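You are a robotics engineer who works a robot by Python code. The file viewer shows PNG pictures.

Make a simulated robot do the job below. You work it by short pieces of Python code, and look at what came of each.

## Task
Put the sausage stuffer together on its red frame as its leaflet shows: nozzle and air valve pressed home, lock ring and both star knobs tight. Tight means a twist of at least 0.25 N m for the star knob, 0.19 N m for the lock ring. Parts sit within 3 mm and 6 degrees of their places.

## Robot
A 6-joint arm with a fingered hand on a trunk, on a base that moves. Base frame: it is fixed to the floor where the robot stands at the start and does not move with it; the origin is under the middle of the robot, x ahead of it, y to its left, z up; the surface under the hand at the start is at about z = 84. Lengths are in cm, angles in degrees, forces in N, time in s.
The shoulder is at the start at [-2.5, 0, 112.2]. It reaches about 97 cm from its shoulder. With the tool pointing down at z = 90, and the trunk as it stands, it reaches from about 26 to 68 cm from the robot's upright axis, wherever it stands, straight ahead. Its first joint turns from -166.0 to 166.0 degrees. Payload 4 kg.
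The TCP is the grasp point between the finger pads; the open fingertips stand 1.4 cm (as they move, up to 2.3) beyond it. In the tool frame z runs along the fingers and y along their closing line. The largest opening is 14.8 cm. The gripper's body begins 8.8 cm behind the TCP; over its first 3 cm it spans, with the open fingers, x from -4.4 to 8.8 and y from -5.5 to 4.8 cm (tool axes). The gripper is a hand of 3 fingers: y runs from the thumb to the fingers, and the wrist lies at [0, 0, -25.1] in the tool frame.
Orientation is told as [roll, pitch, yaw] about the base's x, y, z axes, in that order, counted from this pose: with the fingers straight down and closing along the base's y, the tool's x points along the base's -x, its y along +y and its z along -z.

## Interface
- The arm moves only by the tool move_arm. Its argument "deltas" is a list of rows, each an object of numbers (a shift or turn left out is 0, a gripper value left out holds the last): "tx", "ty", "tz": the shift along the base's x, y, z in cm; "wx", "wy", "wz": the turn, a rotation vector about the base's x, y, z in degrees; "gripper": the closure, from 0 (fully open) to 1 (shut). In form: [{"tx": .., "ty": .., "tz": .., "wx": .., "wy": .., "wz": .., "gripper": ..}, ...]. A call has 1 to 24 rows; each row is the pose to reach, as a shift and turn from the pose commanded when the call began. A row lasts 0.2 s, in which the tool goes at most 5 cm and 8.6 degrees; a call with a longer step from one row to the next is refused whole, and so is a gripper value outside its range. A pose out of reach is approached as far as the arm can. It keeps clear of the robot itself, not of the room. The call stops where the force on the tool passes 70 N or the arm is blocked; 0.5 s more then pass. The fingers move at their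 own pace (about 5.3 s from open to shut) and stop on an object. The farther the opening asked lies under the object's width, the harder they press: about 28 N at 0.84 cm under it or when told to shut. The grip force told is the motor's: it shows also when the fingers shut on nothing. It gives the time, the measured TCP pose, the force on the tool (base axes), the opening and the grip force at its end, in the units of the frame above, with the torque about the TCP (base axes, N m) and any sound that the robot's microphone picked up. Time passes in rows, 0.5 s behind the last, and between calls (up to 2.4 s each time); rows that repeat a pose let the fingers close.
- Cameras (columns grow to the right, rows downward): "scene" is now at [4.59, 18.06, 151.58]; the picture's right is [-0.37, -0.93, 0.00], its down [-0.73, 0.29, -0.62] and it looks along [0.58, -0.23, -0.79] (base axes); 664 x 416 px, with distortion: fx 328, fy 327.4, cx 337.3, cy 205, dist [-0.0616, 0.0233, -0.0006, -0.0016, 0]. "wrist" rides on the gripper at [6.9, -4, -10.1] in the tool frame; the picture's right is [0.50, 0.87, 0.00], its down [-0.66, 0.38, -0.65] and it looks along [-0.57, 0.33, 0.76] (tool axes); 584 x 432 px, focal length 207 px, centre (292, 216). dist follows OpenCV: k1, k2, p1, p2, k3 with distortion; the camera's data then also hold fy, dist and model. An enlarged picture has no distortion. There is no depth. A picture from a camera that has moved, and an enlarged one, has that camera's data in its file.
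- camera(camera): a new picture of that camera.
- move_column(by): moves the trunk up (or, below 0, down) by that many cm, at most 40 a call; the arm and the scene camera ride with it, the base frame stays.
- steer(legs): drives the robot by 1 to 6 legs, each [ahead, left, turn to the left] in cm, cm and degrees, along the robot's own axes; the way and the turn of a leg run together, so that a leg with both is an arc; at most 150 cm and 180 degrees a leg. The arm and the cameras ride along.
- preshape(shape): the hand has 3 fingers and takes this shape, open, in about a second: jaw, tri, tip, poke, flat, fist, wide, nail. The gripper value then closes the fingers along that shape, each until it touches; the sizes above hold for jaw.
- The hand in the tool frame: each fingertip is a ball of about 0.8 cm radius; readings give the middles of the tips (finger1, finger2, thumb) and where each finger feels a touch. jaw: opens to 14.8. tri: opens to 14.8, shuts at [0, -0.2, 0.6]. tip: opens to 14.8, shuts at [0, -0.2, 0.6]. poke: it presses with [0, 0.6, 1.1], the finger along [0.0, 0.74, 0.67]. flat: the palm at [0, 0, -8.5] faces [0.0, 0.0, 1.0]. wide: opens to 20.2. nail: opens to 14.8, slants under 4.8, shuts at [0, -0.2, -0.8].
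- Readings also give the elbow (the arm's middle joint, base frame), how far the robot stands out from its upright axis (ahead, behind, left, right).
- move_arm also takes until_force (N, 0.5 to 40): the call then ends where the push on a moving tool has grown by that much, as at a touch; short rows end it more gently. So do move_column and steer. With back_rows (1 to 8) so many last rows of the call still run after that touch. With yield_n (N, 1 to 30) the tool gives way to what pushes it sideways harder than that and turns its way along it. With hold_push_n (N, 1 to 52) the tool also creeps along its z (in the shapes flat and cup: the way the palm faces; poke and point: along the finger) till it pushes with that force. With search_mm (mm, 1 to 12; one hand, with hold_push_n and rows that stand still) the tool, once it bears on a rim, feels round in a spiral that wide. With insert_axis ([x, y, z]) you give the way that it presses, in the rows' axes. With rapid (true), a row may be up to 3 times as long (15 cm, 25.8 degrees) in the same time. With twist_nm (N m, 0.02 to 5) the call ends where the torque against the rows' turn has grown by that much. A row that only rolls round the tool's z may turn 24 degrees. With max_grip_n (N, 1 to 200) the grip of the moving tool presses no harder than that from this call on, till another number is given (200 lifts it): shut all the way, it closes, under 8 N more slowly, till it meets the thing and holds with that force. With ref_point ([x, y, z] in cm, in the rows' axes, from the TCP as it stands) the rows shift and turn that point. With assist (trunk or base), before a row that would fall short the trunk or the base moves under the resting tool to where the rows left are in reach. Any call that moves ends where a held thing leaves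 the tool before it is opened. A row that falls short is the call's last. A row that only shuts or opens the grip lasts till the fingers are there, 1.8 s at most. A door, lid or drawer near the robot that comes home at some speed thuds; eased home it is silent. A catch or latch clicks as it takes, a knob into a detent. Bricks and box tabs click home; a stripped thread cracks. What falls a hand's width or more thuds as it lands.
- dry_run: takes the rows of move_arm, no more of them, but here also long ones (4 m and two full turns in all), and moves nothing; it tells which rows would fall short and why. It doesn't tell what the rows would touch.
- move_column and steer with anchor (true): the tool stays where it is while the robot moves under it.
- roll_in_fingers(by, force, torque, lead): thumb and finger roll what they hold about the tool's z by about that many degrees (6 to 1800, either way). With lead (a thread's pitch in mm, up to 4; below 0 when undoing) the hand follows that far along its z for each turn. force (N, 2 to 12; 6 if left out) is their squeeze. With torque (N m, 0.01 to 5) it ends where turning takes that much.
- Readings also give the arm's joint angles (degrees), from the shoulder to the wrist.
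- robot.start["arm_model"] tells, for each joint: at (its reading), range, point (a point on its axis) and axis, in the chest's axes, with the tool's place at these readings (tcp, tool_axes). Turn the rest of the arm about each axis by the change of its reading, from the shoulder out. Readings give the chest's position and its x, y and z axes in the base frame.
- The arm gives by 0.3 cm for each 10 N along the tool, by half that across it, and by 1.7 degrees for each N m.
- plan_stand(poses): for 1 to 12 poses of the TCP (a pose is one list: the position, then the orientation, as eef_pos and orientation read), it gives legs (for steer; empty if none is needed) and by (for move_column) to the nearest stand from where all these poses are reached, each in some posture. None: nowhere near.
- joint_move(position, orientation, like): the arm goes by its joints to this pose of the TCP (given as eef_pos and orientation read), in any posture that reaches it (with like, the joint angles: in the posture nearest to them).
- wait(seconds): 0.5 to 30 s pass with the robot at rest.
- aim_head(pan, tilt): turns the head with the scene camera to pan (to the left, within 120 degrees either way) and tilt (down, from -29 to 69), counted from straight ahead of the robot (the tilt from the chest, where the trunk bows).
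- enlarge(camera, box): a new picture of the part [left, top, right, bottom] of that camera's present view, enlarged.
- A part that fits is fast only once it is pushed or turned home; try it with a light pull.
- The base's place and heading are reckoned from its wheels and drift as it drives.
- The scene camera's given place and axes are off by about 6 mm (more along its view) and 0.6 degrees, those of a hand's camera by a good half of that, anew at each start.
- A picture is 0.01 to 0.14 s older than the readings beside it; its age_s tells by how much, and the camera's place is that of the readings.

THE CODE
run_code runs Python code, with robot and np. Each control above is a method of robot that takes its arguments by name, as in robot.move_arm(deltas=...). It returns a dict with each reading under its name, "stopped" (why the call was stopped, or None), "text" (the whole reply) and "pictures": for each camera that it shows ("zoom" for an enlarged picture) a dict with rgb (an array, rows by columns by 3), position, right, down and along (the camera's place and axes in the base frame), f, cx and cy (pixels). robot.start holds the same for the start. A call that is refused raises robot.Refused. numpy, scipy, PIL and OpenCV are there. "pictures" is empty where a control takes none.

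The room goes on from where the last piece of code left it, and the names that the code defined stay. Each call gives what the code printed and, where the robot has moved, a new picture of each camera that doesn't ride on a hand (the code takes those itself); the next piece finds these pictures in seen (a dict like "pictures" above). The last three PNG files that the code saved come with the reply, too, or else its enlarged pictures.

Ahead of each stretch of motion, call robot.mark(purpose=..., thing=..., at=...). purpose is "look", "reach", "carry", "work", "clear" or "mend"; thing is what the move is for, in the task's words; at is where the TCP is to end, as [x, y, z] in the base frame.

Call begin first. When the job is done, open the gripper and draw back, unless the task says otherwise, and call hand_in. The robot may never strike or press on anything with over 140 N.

Request:
begin()

```text
The code runs in /workdir/runs/start0.
t: 0.0
eef_pos: [31.74, -13.84, 126.73]
orientation: [0.0, 0.0, 0.1]
contact_force: [-0.7, -0.2, -0.5]
ft_torque: [-0.02, 0.02, -0.02]
grip_width: 14.81
finger_force: 0.0
shape: jaw
fingertips: [[7.07, 4.1, 0.58], [-7.06, 4.15, 0.61], [0.0, -8.2, 0.59]]
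joint angles: [25.8, -9.6, 0.0, 95.5, 3.4, 87.0, -115.7]
elbow: [0.17, 1.17, 150.02]
trunk travel left (down, up): [-27.2, 4.5]
robot x, y, heading: [-0.38, -0.05, 0.2]
stands out: [40.0, 28.0, 35.4, 26.0]
chest position: [-5.58, -0.03, 112.67]
chest axes: [[0.9908, 0.0, -0.1355], [0.0, 1.0, 0.0], [0.1355, 0.0, 0.9908]]
head pan, tilt: [-21.8, 51.7]
at 0 s; pictures: scene
```

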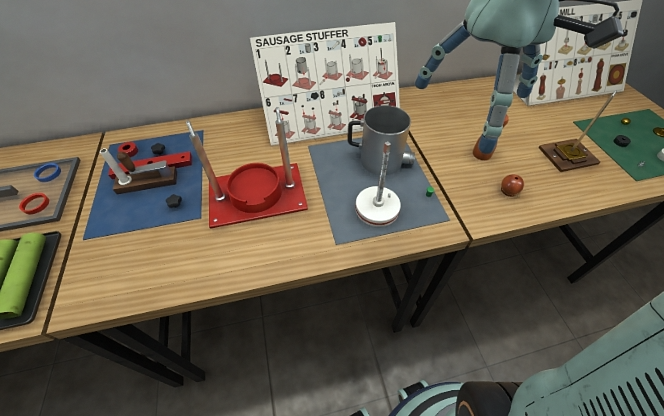

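```python
from PIL import Image
import json
print({k:v for k,v in robot.start.items() if k!='pictures'})
p=robot.start['pictures']['scene']
print({k:v for k,v in p.items() if k!='rgb'})
r=robot.enlarge(camera='scene',box=[245,15,410,150])
z=r['pictures']['zoom']
print({k:v for k,v in z.items() if k!='rgb'}, z['rgb'].shape)
Image.fromarray(z['rgb']).save('leaflet.png')
r=robot.enlarge(camera='scene',box=[80,110,240,240])
Image.fromarray(r['pictures']['zoom']['rgb']).save('left.png')
r=robot.enlarge(camera='scene',box=[300,95,460,245])
Image.fromarray(r['pictures']['zoom']['rgb']).save('right.png')
```

```text
{'stopped': None, 'text': 't: 0.0\neef_pos: [31.74, -13.84, 126.73]\norientation: [0.0, 0.0, 0.1]\ncontact_force: [-0.7, -0.2, -0.5]\nft_torque: [-0.02, 0.02, -0.02]\ngrip_width: 14.81\nfinger_force: 0.0\nshape: jaw\nfingertips: [[7.07, 4.1, 0.58], [-7.06, 4.15, 0.61], [0.0, -8.2, 0.59]]\njoint angles: [25.8, -9.6, 0.0, 95.5, 3.4, 87.0, -115.7]\nelbow: [0.17, 1.17, 150.02]\ntrunk travel left (down, up): [-27.2, 4.5]\nrobot x, y, heading: [-0.38, -0.05, 0.2]\nstands out: [40.0, 28.0, 35.4, 26.0]\nchest position: [-5.58, -0.03, 112.67]\nchest axes: [[0.9908, 0.0, -0.1355], [0.0, 1.0, 0.0], [0.1355, 0.0, 0.9908]]\nhead pan, tilt: [-21.8, 51.7]', 't': 0.0, 'eef_pos': [31.74, -13.84, 126.73], 'orientation': [0.0, 0.0, 0.1], 'contact_force': [-0.7, -0.2, -0.5], 'ft_torque': [-0.02, 0.02, -0.02], 'grip_width': 14.81, 'finger_force': 0.0, 'shape': 'jaw', 'fingertips': [[7.07, 4.1, 0.58], [-7.06, 4.15, 0.61], [0.0, -8.2, 0.59]], 'joint angles': [25.8, -9.6, 0.0, 95.5, 3.4, 87.0, -115.7], 'elbow': [0.17, 1.17, 150.02], 'trunk travel left (down, up)': [-27.2, 4.5], 'robot x, y, heading': [-0.38, -0.05, 0.2], 'stands out': [40.0, 28.0, 35.4, 26.0], 'chest position': [-5.58, -0.03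, 112.67], 'chest axes': [[0.9908, 0.0, -0.1355], [0.0, 1.0, 0.0], [0.1355, 0.0, 0.9908]], 'head pan, tilt': [-21.8, 51.7], 'arm_model': {'at': [25.78, -9.61, 0.0, 95.53, 3.37, 87.05, -115.72], 'range': [[-164.0, 164.0], [-84.0, 118.0], [0.0, 0.0], [2.0, 147.0], [-164.0, 164.0], [-115.0, 115.0], [-172.0, 172.0]], 'point': [[3.0, 0.0, -16.75], [3.0, 0.0, 0.0], [1.31, 0.82, 11.07], [0.75, 1.09, 37.55], [10.44, -3.59, 42.13], [31.54, -13.79, 43.8], [32.49, -13.79, 36.87]], 'axis': [[0.0, 0.0, -1.0], [0.4349, 0.9005, 0.0], [0.0, 0.0, 0.0], [0.4349, 0.9005, 0.0], [0.8982, -0.4338, 0.0712], [0.4304, 0.9007, 0.0587], [0.1357, -0.0003, -0.9908]], 'slides': [False, False, False, False, False, False, False], 'tcp': [34.94, -13.79, 18.97], 'tool_axes': [[-0.9908, 0.0004, -0.1357], [0.0005, 1.0, -0.0003], [0.1357, -0.0003, -0.9908]]}}
{'position': array([  4.59,  18.06, 151.58]), 'right': array([-0.3716, -0.9284,  0.    ]), 'down': array([-0.7289,  0.2917, -0.6194]), 'along': array([ 0.5751, -0.2301, -0.7851]), 'f': 328.0, 'cx': 337.3, 'cy': 205.0, 'fy': 327.4, 'dist': array([-0.0616,  0.0233, -0.0006, -0.0016,  0.    ]), 'model': 'radial', 'age_s': 0.124}
{'position': array([  4.59,  18.06, 151.58]), 'right': array([-0.3716, -0.9284,  0.    ]), 'down': array([-0.7289,  0.2917, -0.6194]), 'along': array([ 0.5751, -0.2301, -0.7851]), 'f': 977.9, 'cx': 361.0, 'cy': 579.5, 'age_s': 0.124} (415, 664, 3)
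at 0 s; pictures: leaflet.png, left.png, right.png
```

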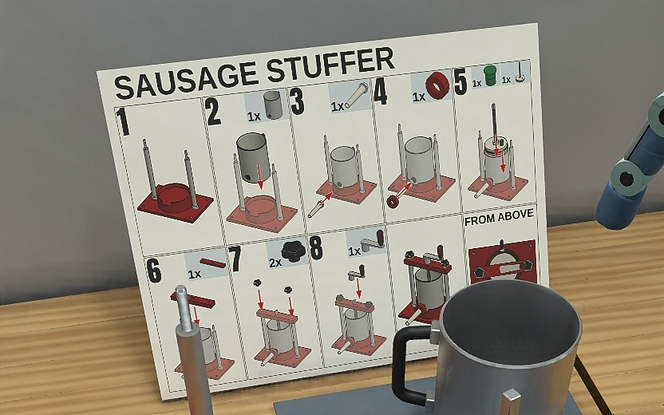

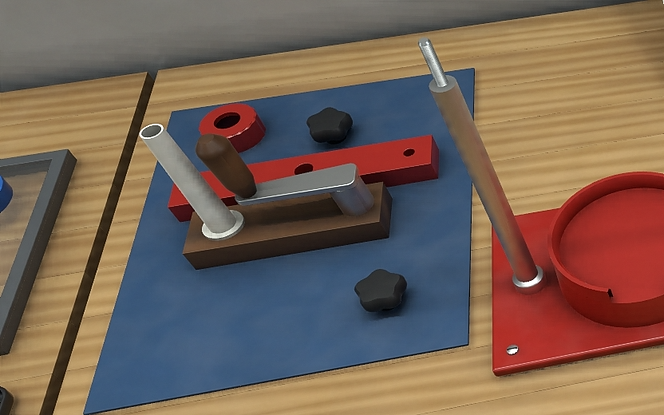

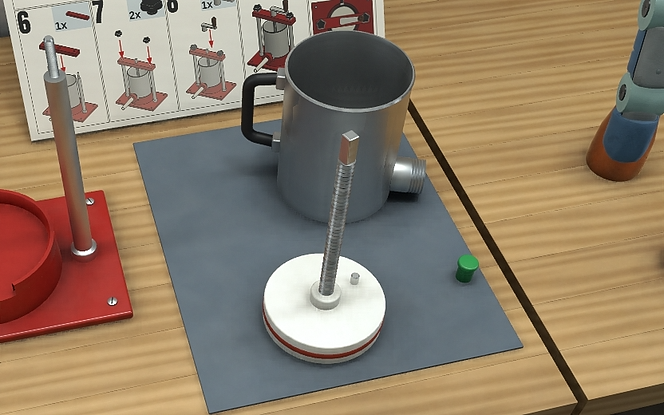

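```python
def zoom(box,name=None,cam='scene',up=1):
    r=robot.enlarge(camera=cam,box=[float(b) for b in box])
    z=r['pictures']['zoom']
    if name:
        im=Image.fromarray(z['rgb'])
        if up!=1: im=im.resize((int(im.width*up),int(im.height*up)),Image.LANCZOS)
        im.save(name)
    return z
z=zoom([250,35,330,95],'a.png',up=2)
z=zoom([325,28,405,88],'b.png',up=2)
z=zoom([320,82,405,142],'c.png',up=2)
```

```text
at 0 s; pictures: a.png, b.png, c.png
```

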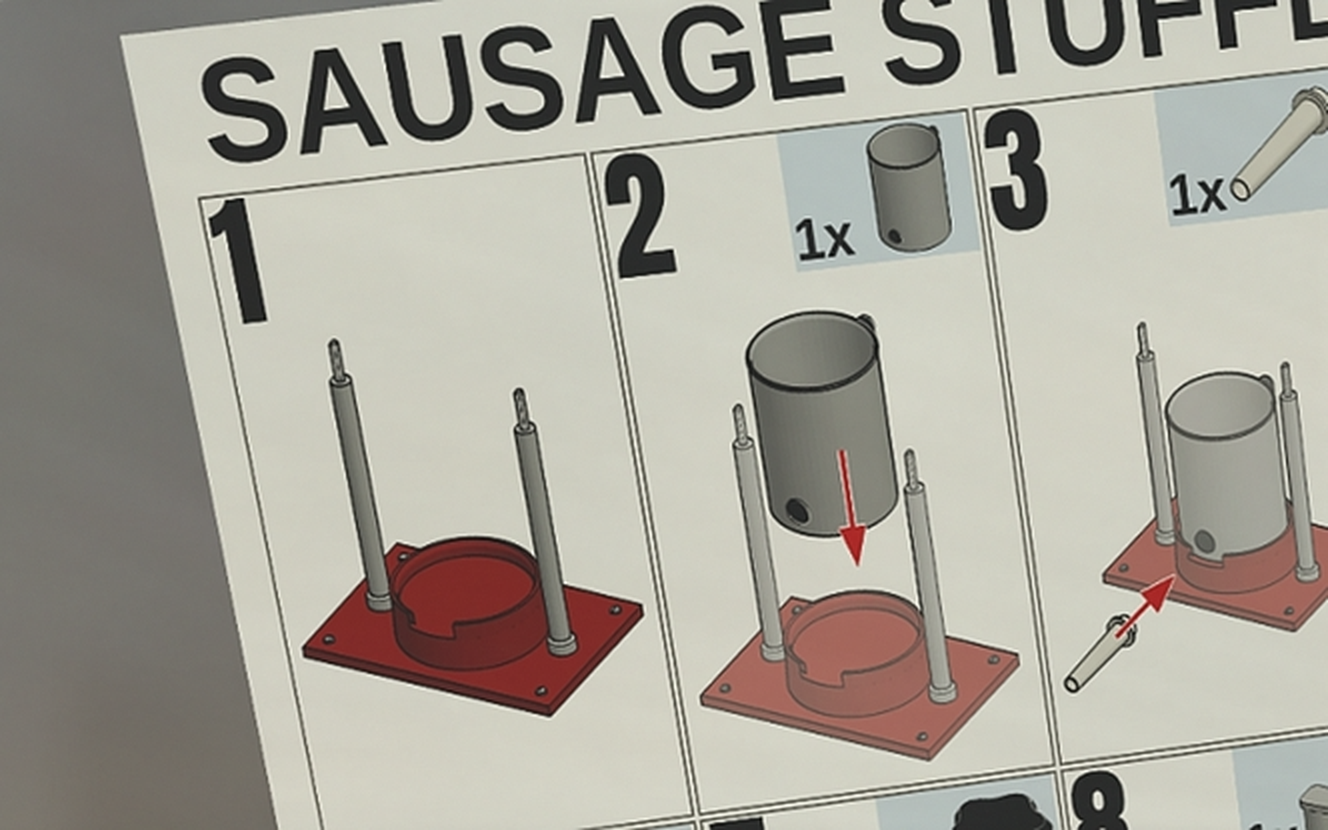

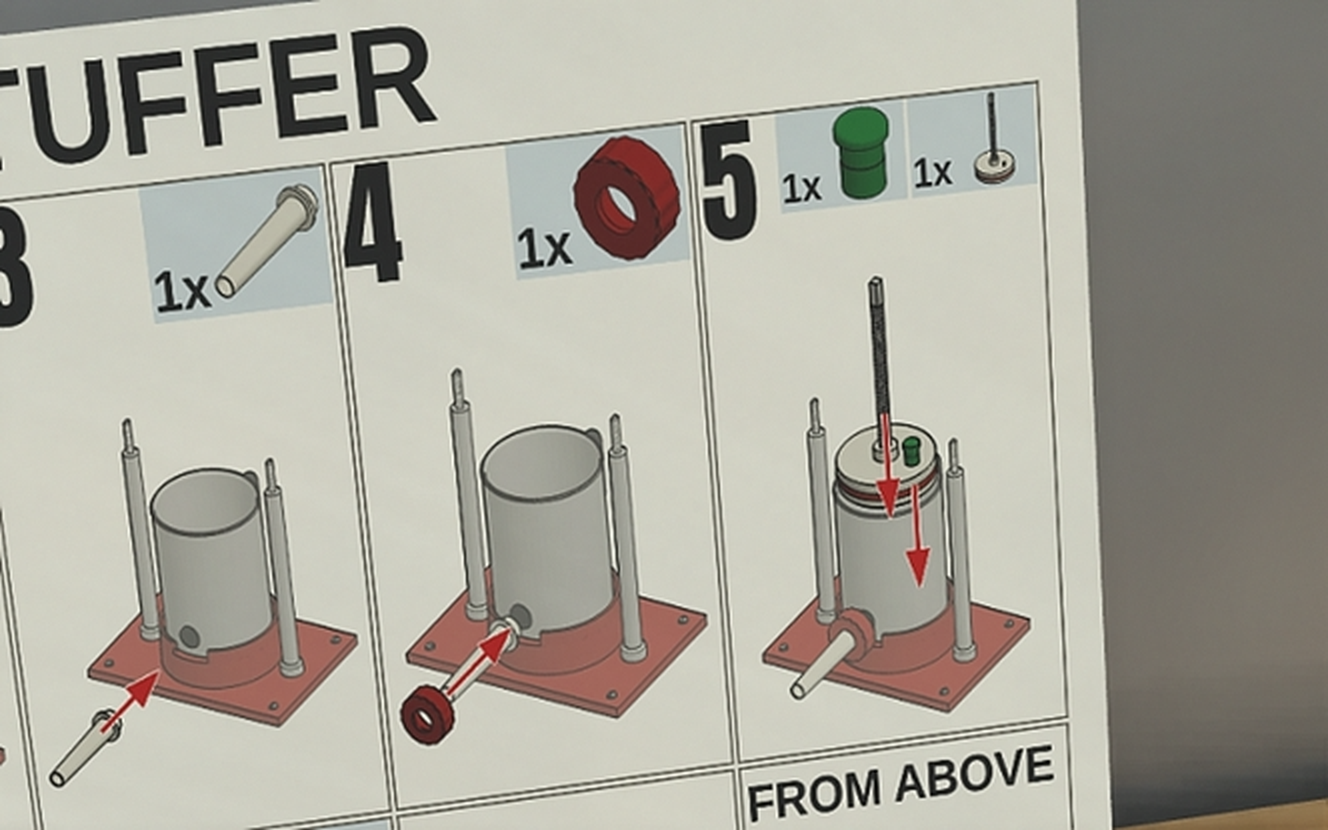

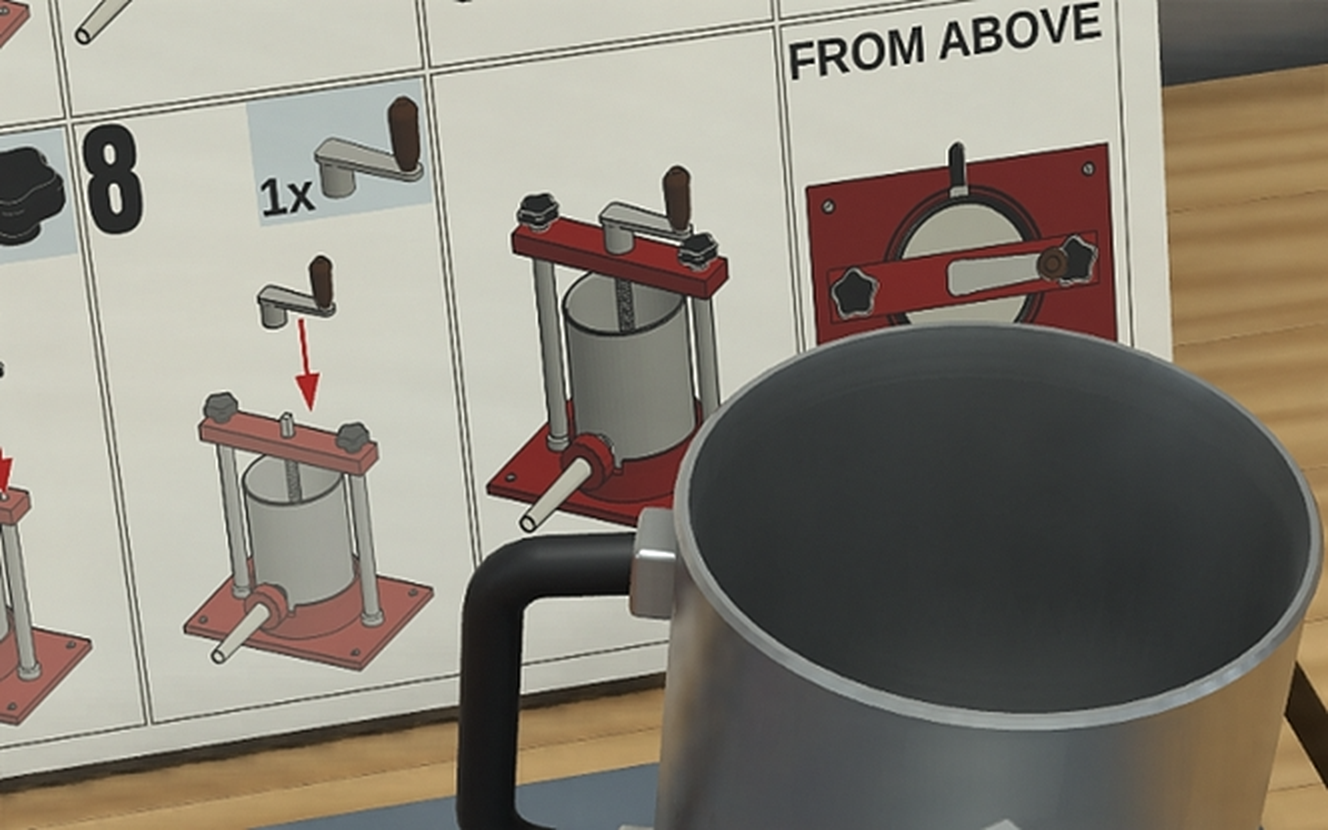

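```python
z=zoom([255,88,340,148],'a.png',up=2)
z=zoom([180,100,320,235],'b.png',up=2)
r=robot.camera(camera='wrist')
w=r['pictures']['wrist']
print({k:v for k,v in w.items() if k!='rgb'})
Image.fromarray(w['rgb']).resize((1168,864),Image.LANCZOS).save('c.png')
```

```text
{'position': array([ 24.86, -17.77, 136.85]), 'right': array([-0.5017,  0.865 , -0.    ]), 'down': array([0.6553, 0.3801, 0.6528]), 'along': array([ 0.5647,  0.3275, -0.7575]), 'f': 206.6, 'cx': 292.0, 'cy': 216.0, 'age_s': 0.112}
at 0 s; pictures: a.png, b.png, c.png
```

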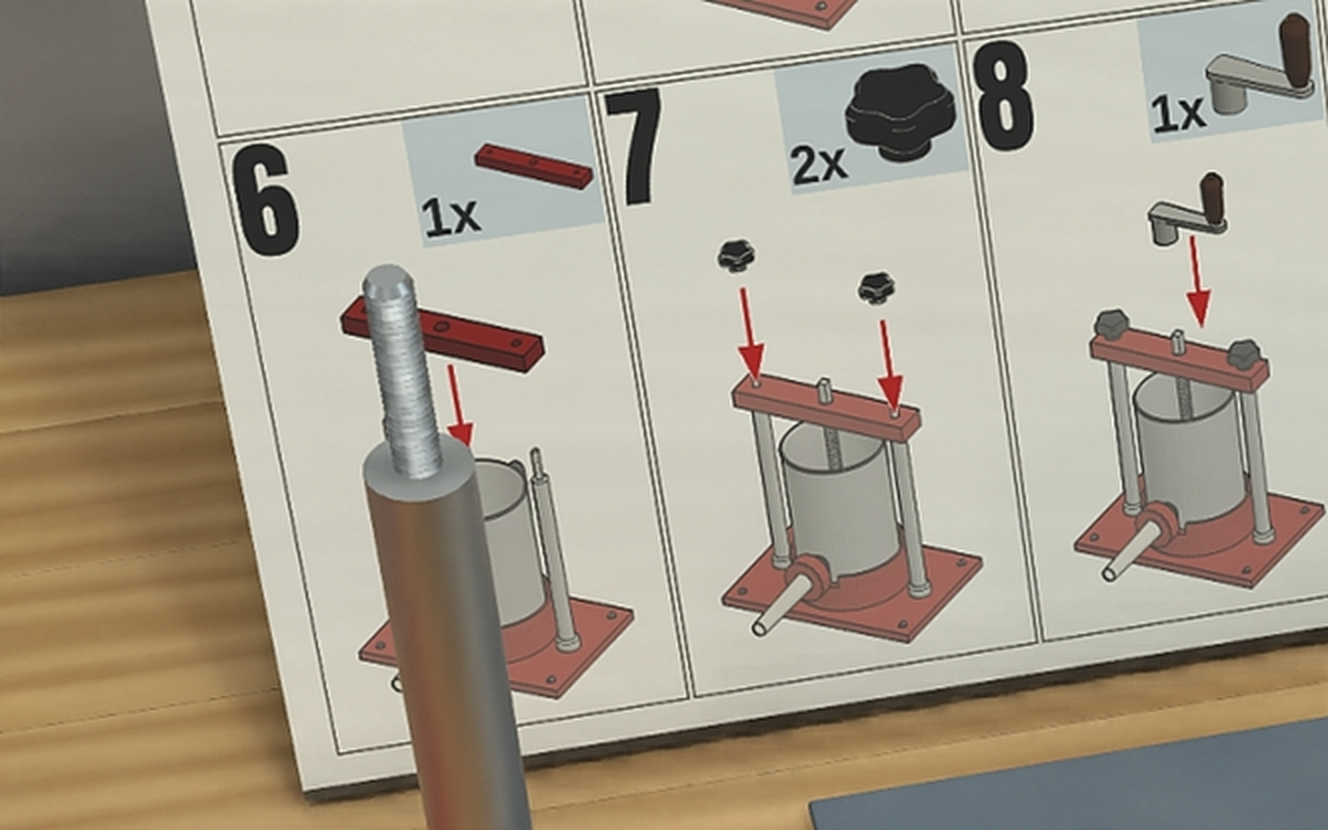

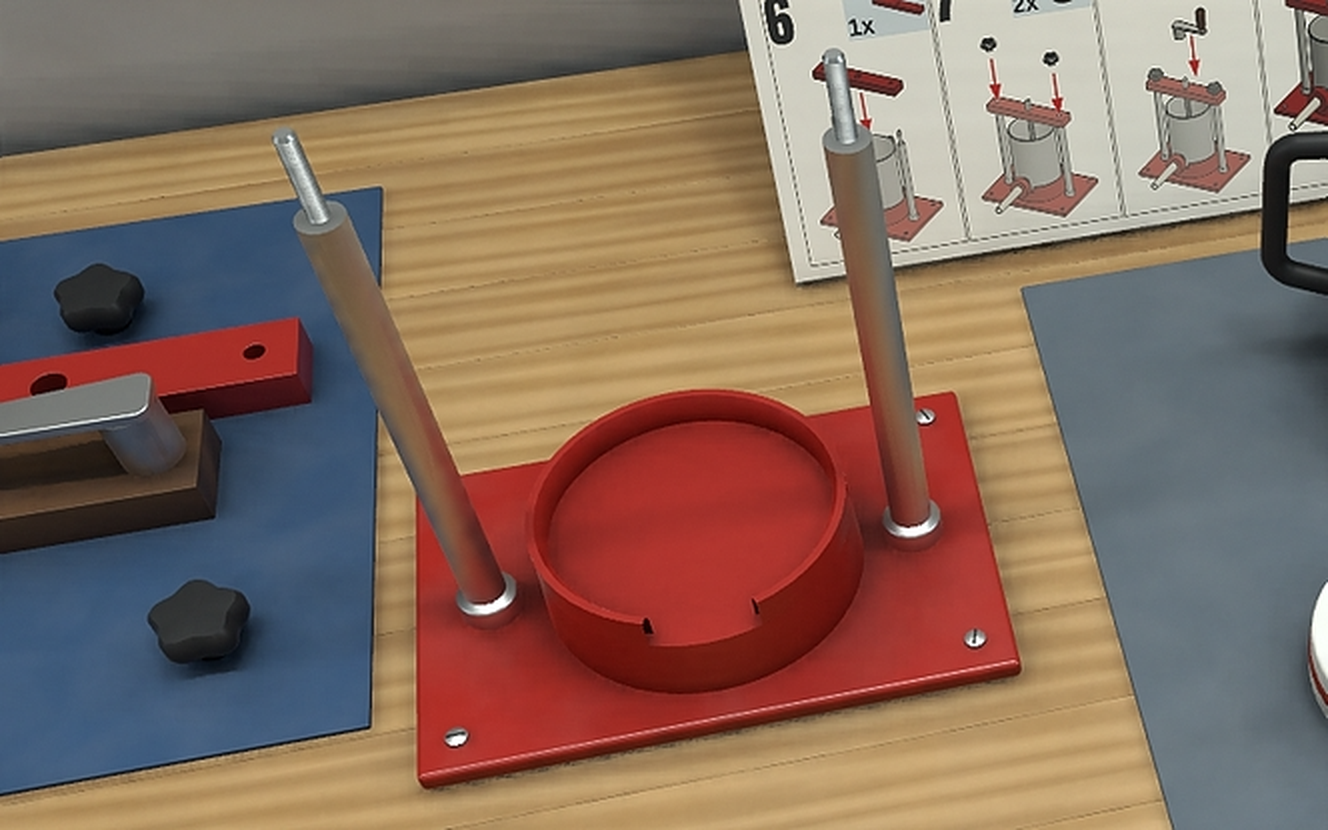

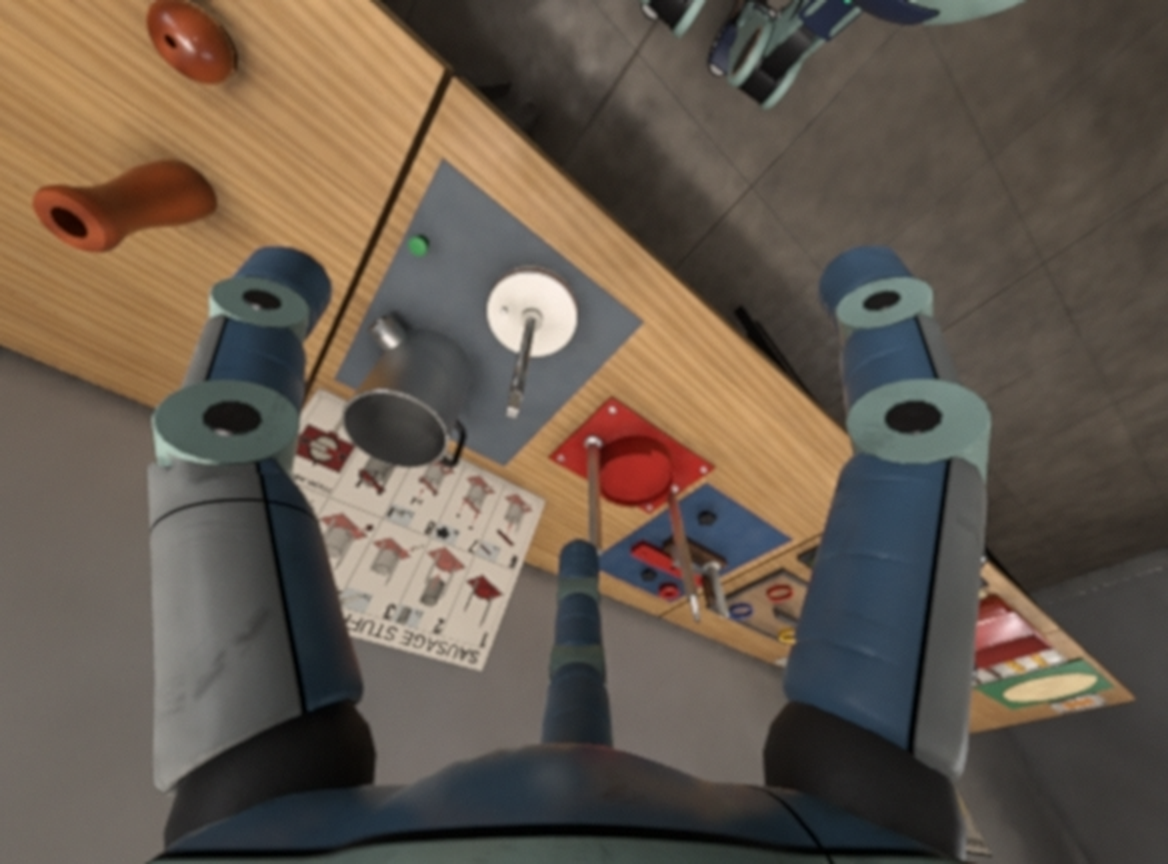

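```python
import cv2
from scipy.spatial.transform import Rotation as Rot
from scipy.optimize import least_squares
from PIL import ImageDraw
np.set_printoptions(precision=3,suppress=True,linewidth=160)
Z={}
def ray(p,u,v):
    if 'dist' in p:
        K=np.array([[p['f'],0,p['cx']],[0,p.get('fy',p['f']),p['cy']],[0,0,1]])
        x,y=cv2.undistortPoints(np.array([[[u,v]]],float),K,np.array(p['dist']))[0,0]
    else:
        x=(u-p['cx'])/p['f']; y=(v-p['cy'])/p.get('fy',p['f'])
    d=x*np.array(p['right'])+y*np.array(p['down'])+np.array(p['along'])
    return np.array(p['position'],float),d/np.linalg.norm(d)
def onz(p,u,v,z):
    o,d=ray(p,u,v); return o+d*(z-o[2])/d[2]
def proj(p,P):
    P=np.atleast_2d(P)-np.array(p['position'])
    x=P@p['right']/(P@p['along']); y=P@p['down']/(P@p['along'])
    if 'dist' in p:
        k1,k2,p1,p2,k3=p['dist']; r2=x*x+y*y; f=1+k1*r2+k2*r2*r2
        x,y=x*f+2*p1*x*y+p2*(r2+2*x*x),y*f+p1*(r2+2*y*y)+2*p2*x*y
    return np.c_[x*p['f']+p['cx'],y*p.get('fy',p['f'])+p['cy']]
def tri(*obs):
    A=np.zeros((3,3));b=np.zeros(3);rs=[]
    for p,u,v in obs:
        o,d=ray(p,u,v);M=np.eye(3)-np.outer(d,d);A+=M;b+=M@o;rs.append((o,M))
    X=np.linalg.solve(A,b)
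    return X,[round(float(np.linalg.norm(M@(X-o))),2) for o,M in rs]
def up(p,k=2):
    q=dict(p); im=Image.fromarray(p['rgb']); q['rgb']=np.array(im.resize((im.width*k,im.height*k),Image.LANCZOS))
    q['f']=p['f']*k; q['cx']=p['cx']*k; q['cy']=p['cy']*k
    if 'fy' in p: q['fy']=p['fy']*k
    return q
def Zm(key,box,cam='scene',k=2,save=True):
    z=up(robot.enlarge(camera=cam,box=[int(round(b)) for b in box])['pictures']['zoom'],k)
    Z[key]=z
    if save: Image.fromarray(z['rgb']).save(key+'.png')
    return z
Z['s0']=robot.start['pictures']['scene']; Z['w0']=w
Zm('s_frame',[180,100,320,235],save=False)
Zm('w_frame',[265,190,375,320],'wrist')
Zm('w_right',[160,70,330,240],'wrist')
Zm('s_right',[300,95,460,245])
for k in ['s_frame','w_frame','w_right','s_right']: print(k,Z[k]['f'],Z[k]['cx'],Z[k]['cy'],Z[k]['rgb'].shape)
```

```text
s_frame 1981.4 1198.6 645.4 (830, 1328, 3)
w_frame 1373.4 398.0 172.8 (864, 1168, 3)
w_right 1050.2 822.8 742.0 (864, 1168, 3)
s_right 1786.4 426.2 609.0 (830, 1328, 3)
at 0 s; pictures: w_frame.png, w_right.png, s_right.png
```

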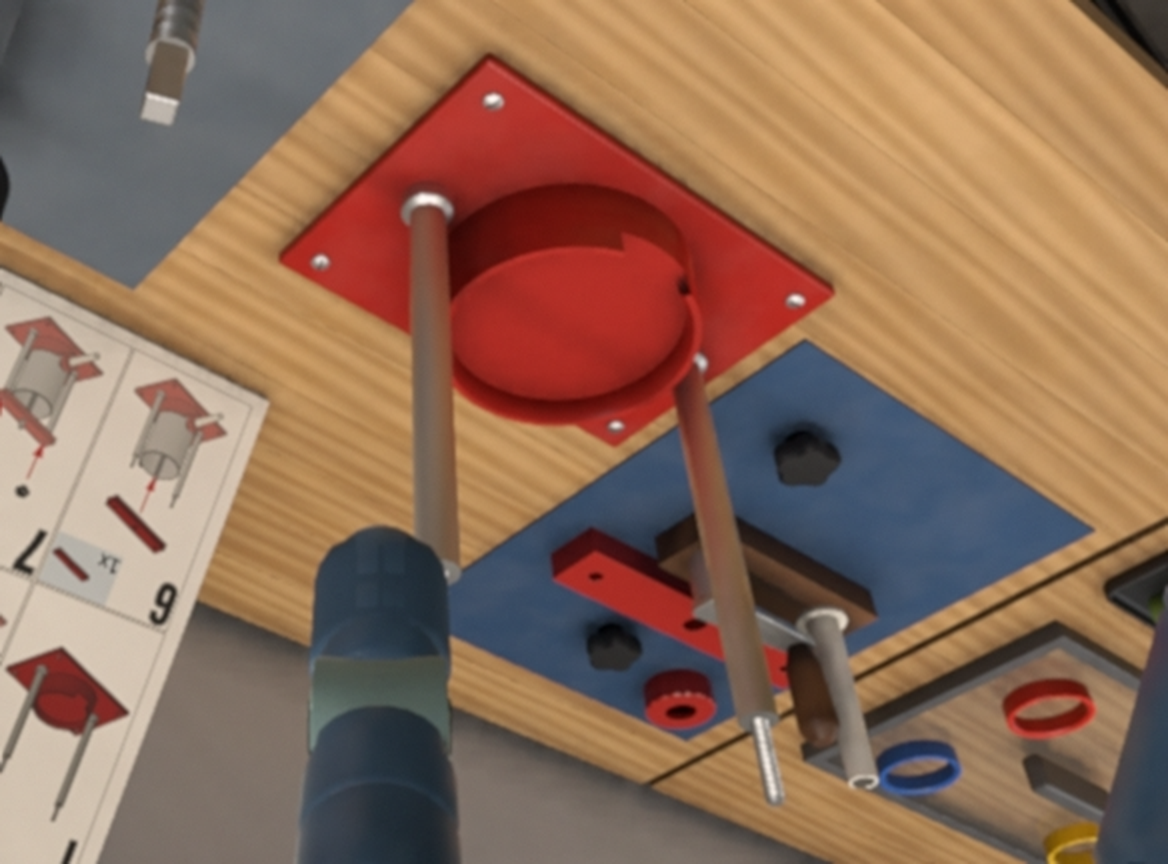

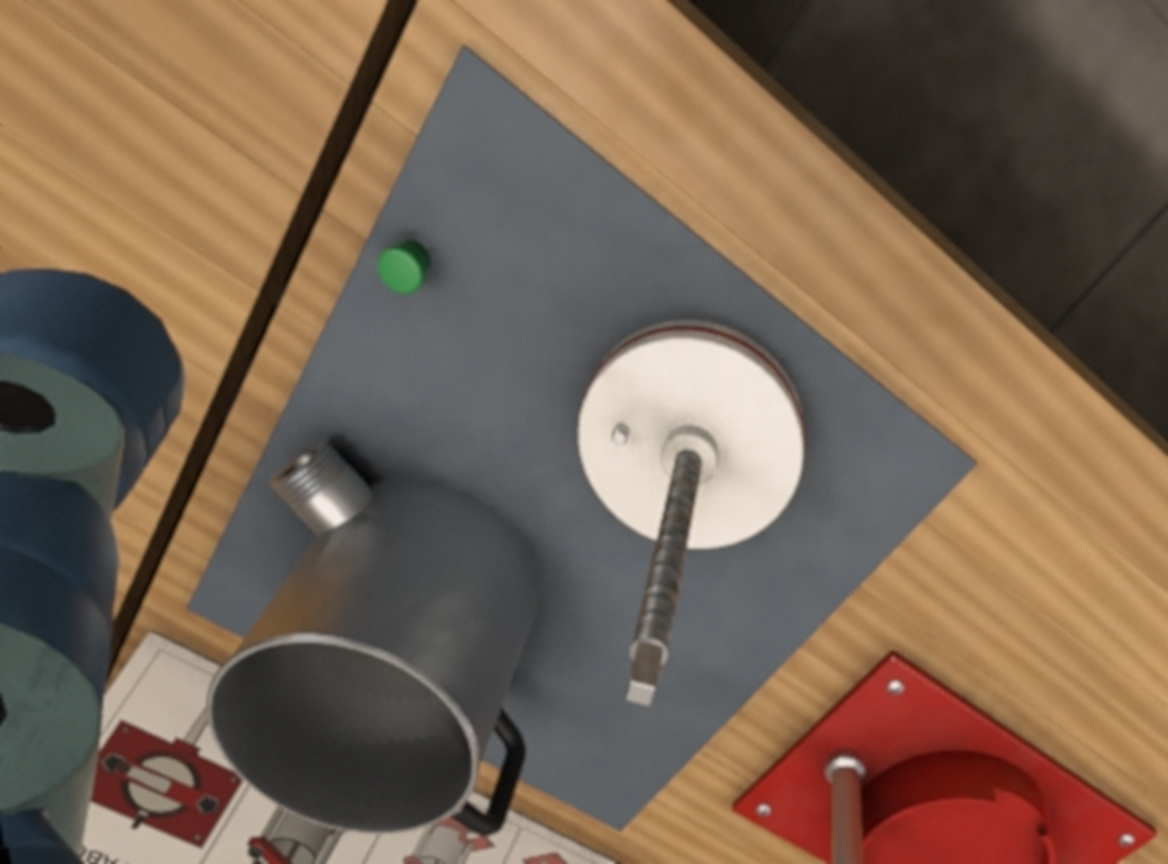

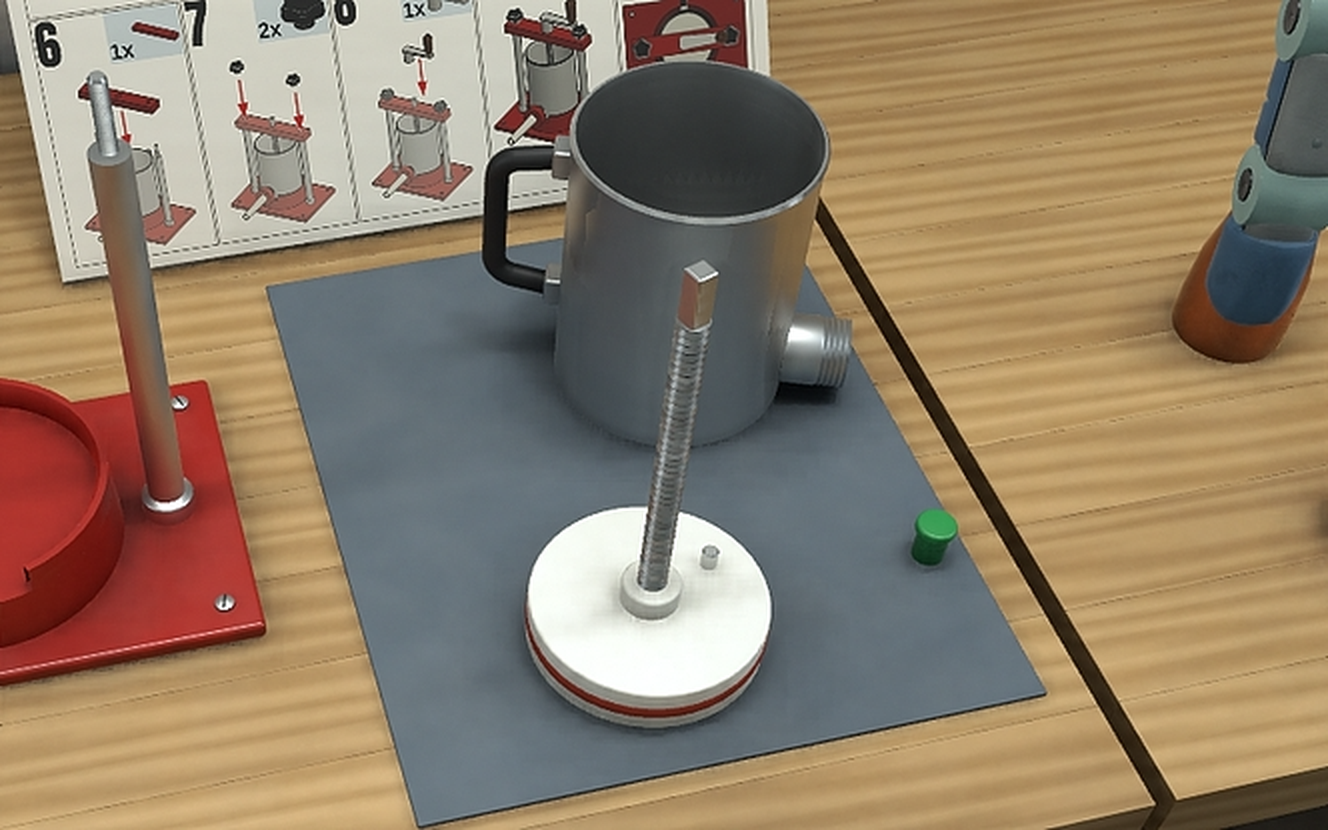

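```python
sf,wf,wr,sr=[Z[k] for k in ['s_frame','w_frame','w_right','s_right']]
pts={
'screw FL':[(sf,456,737),(wf,795,300)],
'screw FR':[(sf,974,637),(wf,492,101)],
'screw BR':[(sf,925,415),(wf,320,262)],
'postL top':[(sf,283,134),(wf,775,798)],
'postL sh':[(sf,320,217),(wf,757,718)],
'postR base':[(sf,911,517),(wf,428,209)],
'gmat FR':[(sr,1046,693),(wr,464,45)],
'gmat FL':[(sr,420,826),(wr,976,463)],
'gmat BL':[(sr,267,287),(wr,621,829)],
'bmat FR':[(sf,369,727),(wf,805,339)],
'rod top':[(sr,701,271),(wr,640,694)],
'valve top':[(sr,936,524),(wr,402,269)],
'pin top':[(sr,710,552),(wr,619,437)],
'knob1':[(sf,198,616),(wf,808,462)],
'knob2':[(sf,98,293),(wf,614,650)],
'bar holeR':[(sf,254,351),(wf,596,576)],
}
for k,v in pts.items(): print(k,*tri(*v))
Zm('s_left',[85,125,205,225])
Zm('s_valve',[385,175,445,215])
Zm('w_valve',[195,110,275,170],'wrist')
```

```text
screw FL [61.54  29.049 83.558] [0.04, 0.04]
screw FR [58.497  7.058 83.394] [0.12, 0.12]
screw BR [72.719  5.026 83.147] [0.09, 0.09]
postL top [ 68.26   26.465 109.154] [0.13, 0.13]
postL sh [ 68.352  26.47  105.461] [0.12, 0.12]
postR base [65.722  7.699 84.065] [0.12, 0.12]
gmat FR [ 38.928 -27.56   82.858] [0.45, 0.45]
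gmat FL [43.397  2.742 82.882] [0.14, 0.14]
gmat BL [81.037 -2.643 81.795] [0.13, 0.13]
bmat FR [64.439 32.631 82.48 ] [0.09, 0.09]
rod top [ 49.662 -11.41  105.576] [0.07, 0.07]
valve top [ 48.66  -27.051  84.72 ] [0.47, 0.47]
pin top [ 50.398 -15.044  86.143] [0.26, 0.26]
knob1 [71.411 38.305 84.602] [0.03, 0.03]
knob2 [95.779 41.446 84.067] [0.03, 0.03]
bar holeR [88.286 34.502 84.304] [0.1, 0.1]
at 0 s; pictures: s_left.png, s_valve.png, w_valve.png
```

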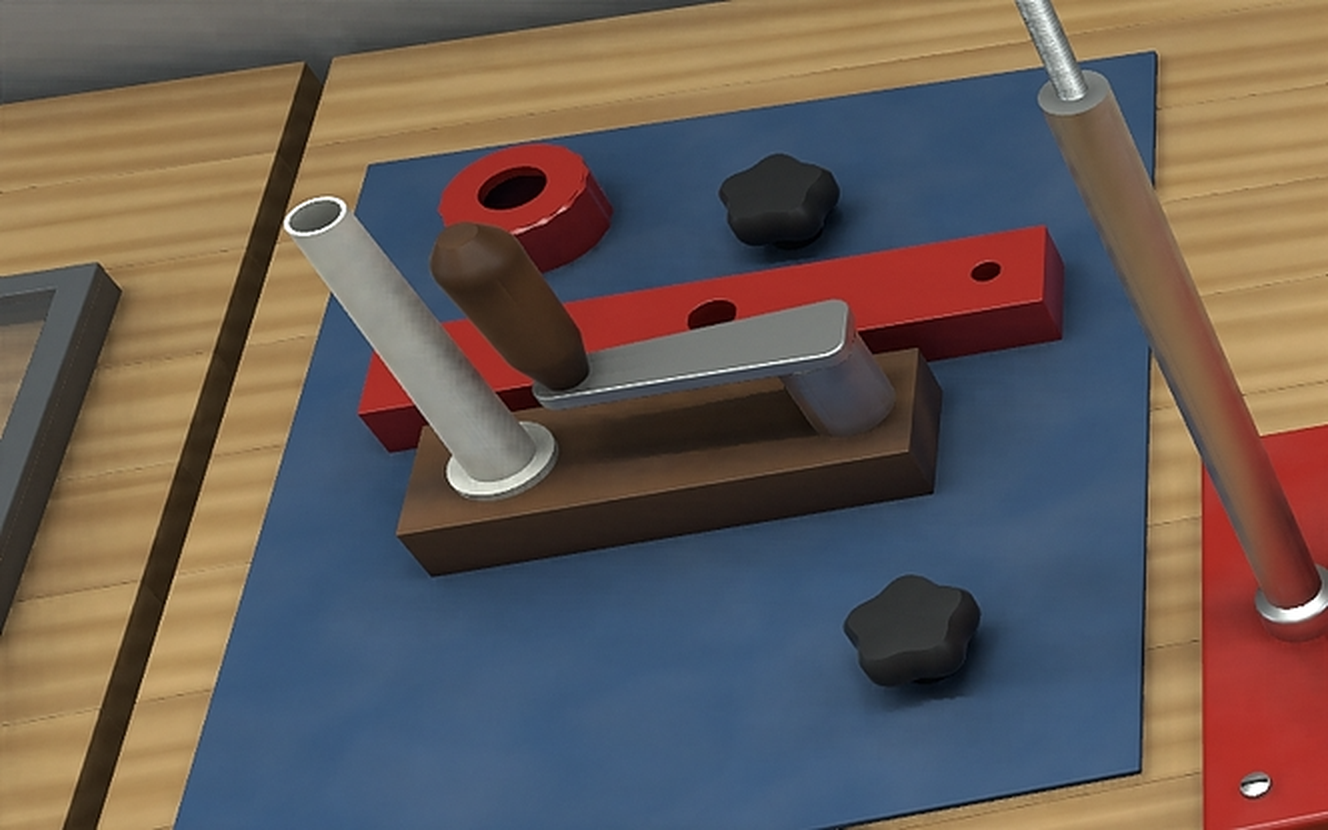

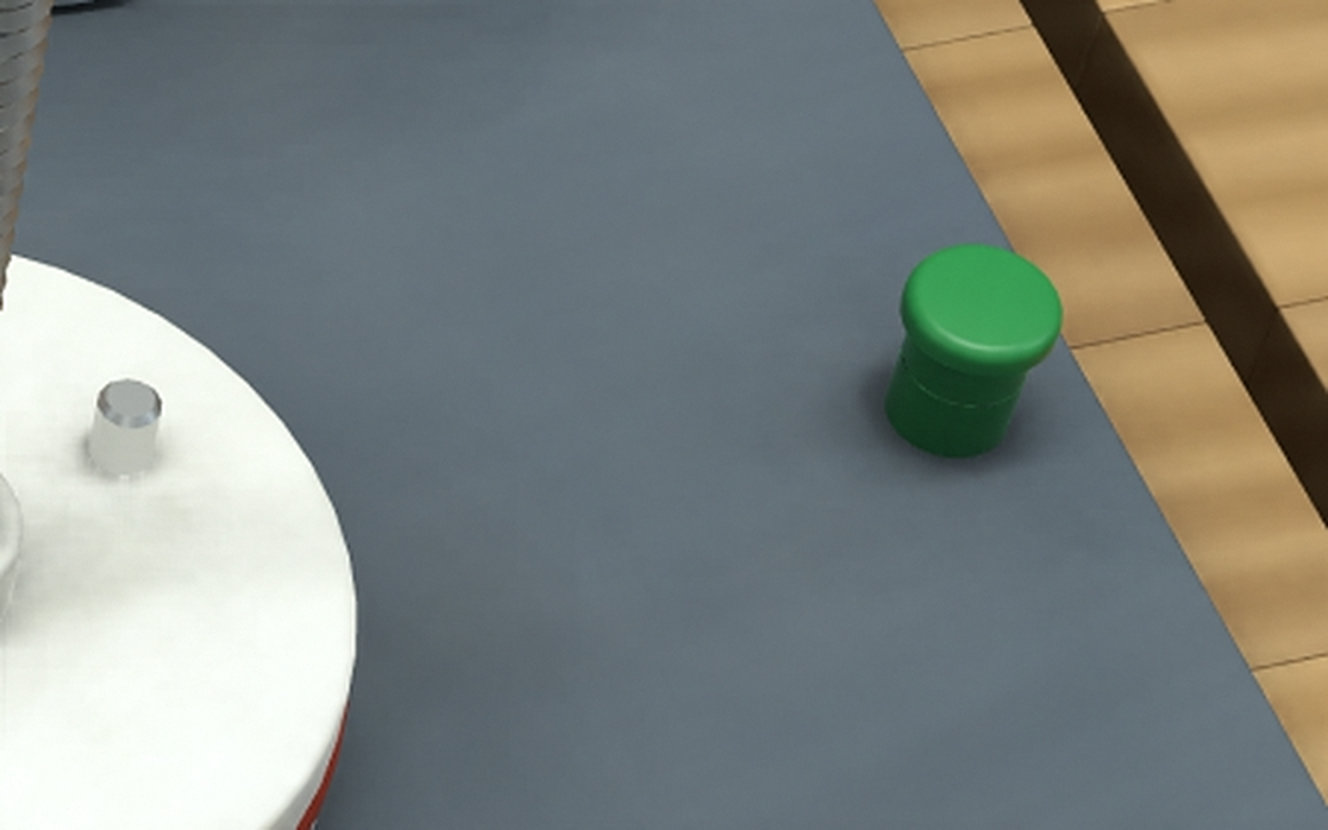

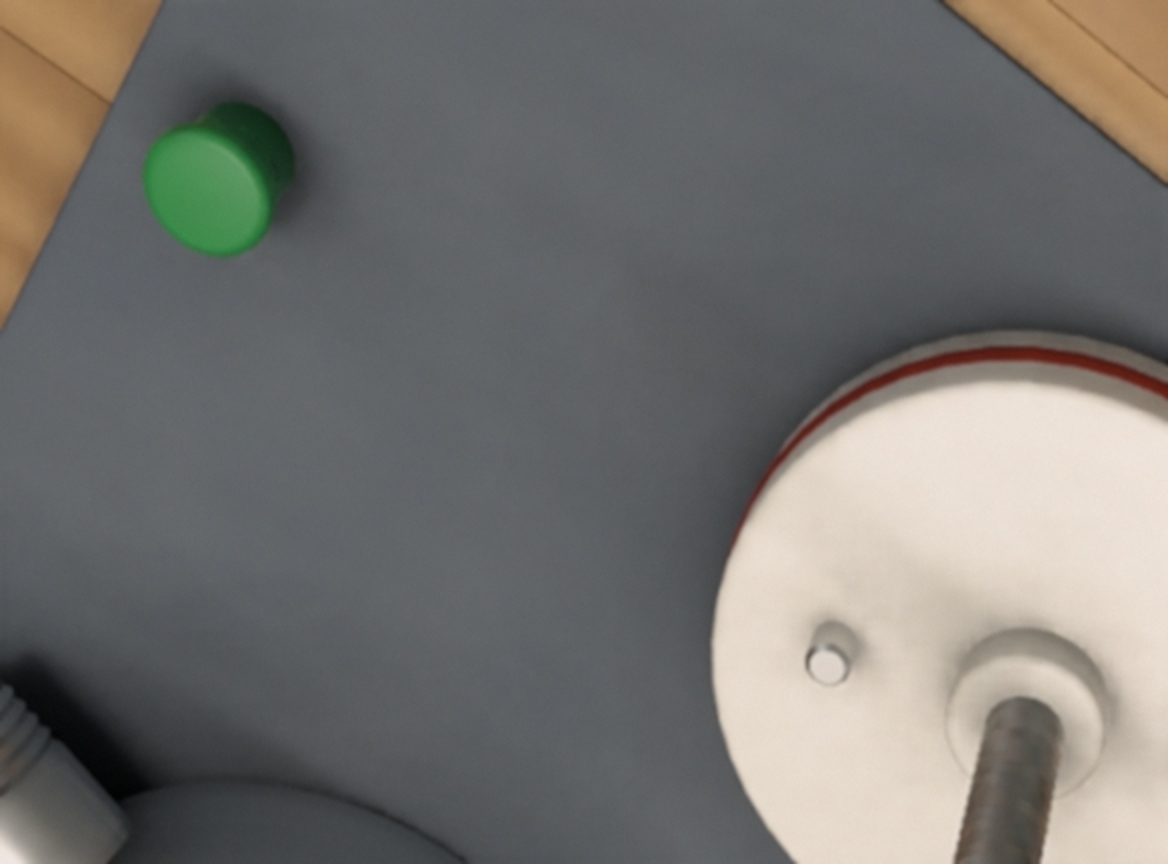

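```python
sl=Z['s_left']
pts={
'noz tip':[(sl,316,216),(wf,863,781)],
'noz flange':[(sl,502,457),(wf,824,621)],
'ring top':[(sl,513,187),(wf,680,711)],
'crank top':[(sl,466,238),(wf,822,740)],
'block FL top':[(sl,397,535),(wf,877,615)],
'bar FR top':[(sl,1043,300),(wf,592,549)],
'bar BR top':[(sl,1045,227),(wf,553,579)],
}
for k,v in pts.items(): print(k,*tri(*v))
Zm('s_hand',[405,0,640,165])
Zm('s_cyl',[340,100,425,180])
Zm('w_left',[300,255,375,320],'wrist')
```

```text
noz tip [84.233 50.739 95.986] [0.22, 0.22]
noz flange [83.956 50.596 85.054] [0.11, 0.11]
ring top [100.079  50.801  84.112] [0.18, 0.18]
crank top [83.507 47.164 94.499] [0.24, 0.24]
block FL top [82.332 54.236 84.309] [0.13, 0.13]
bar FR top [86.282 32.787 83.958] [0.08, 0.08]
bar BR top [90.078 32.243 84.218] [0.15, 0.15]
at 0 s; pictures: s_hand.png, s_cyl.png, w_left.png
```

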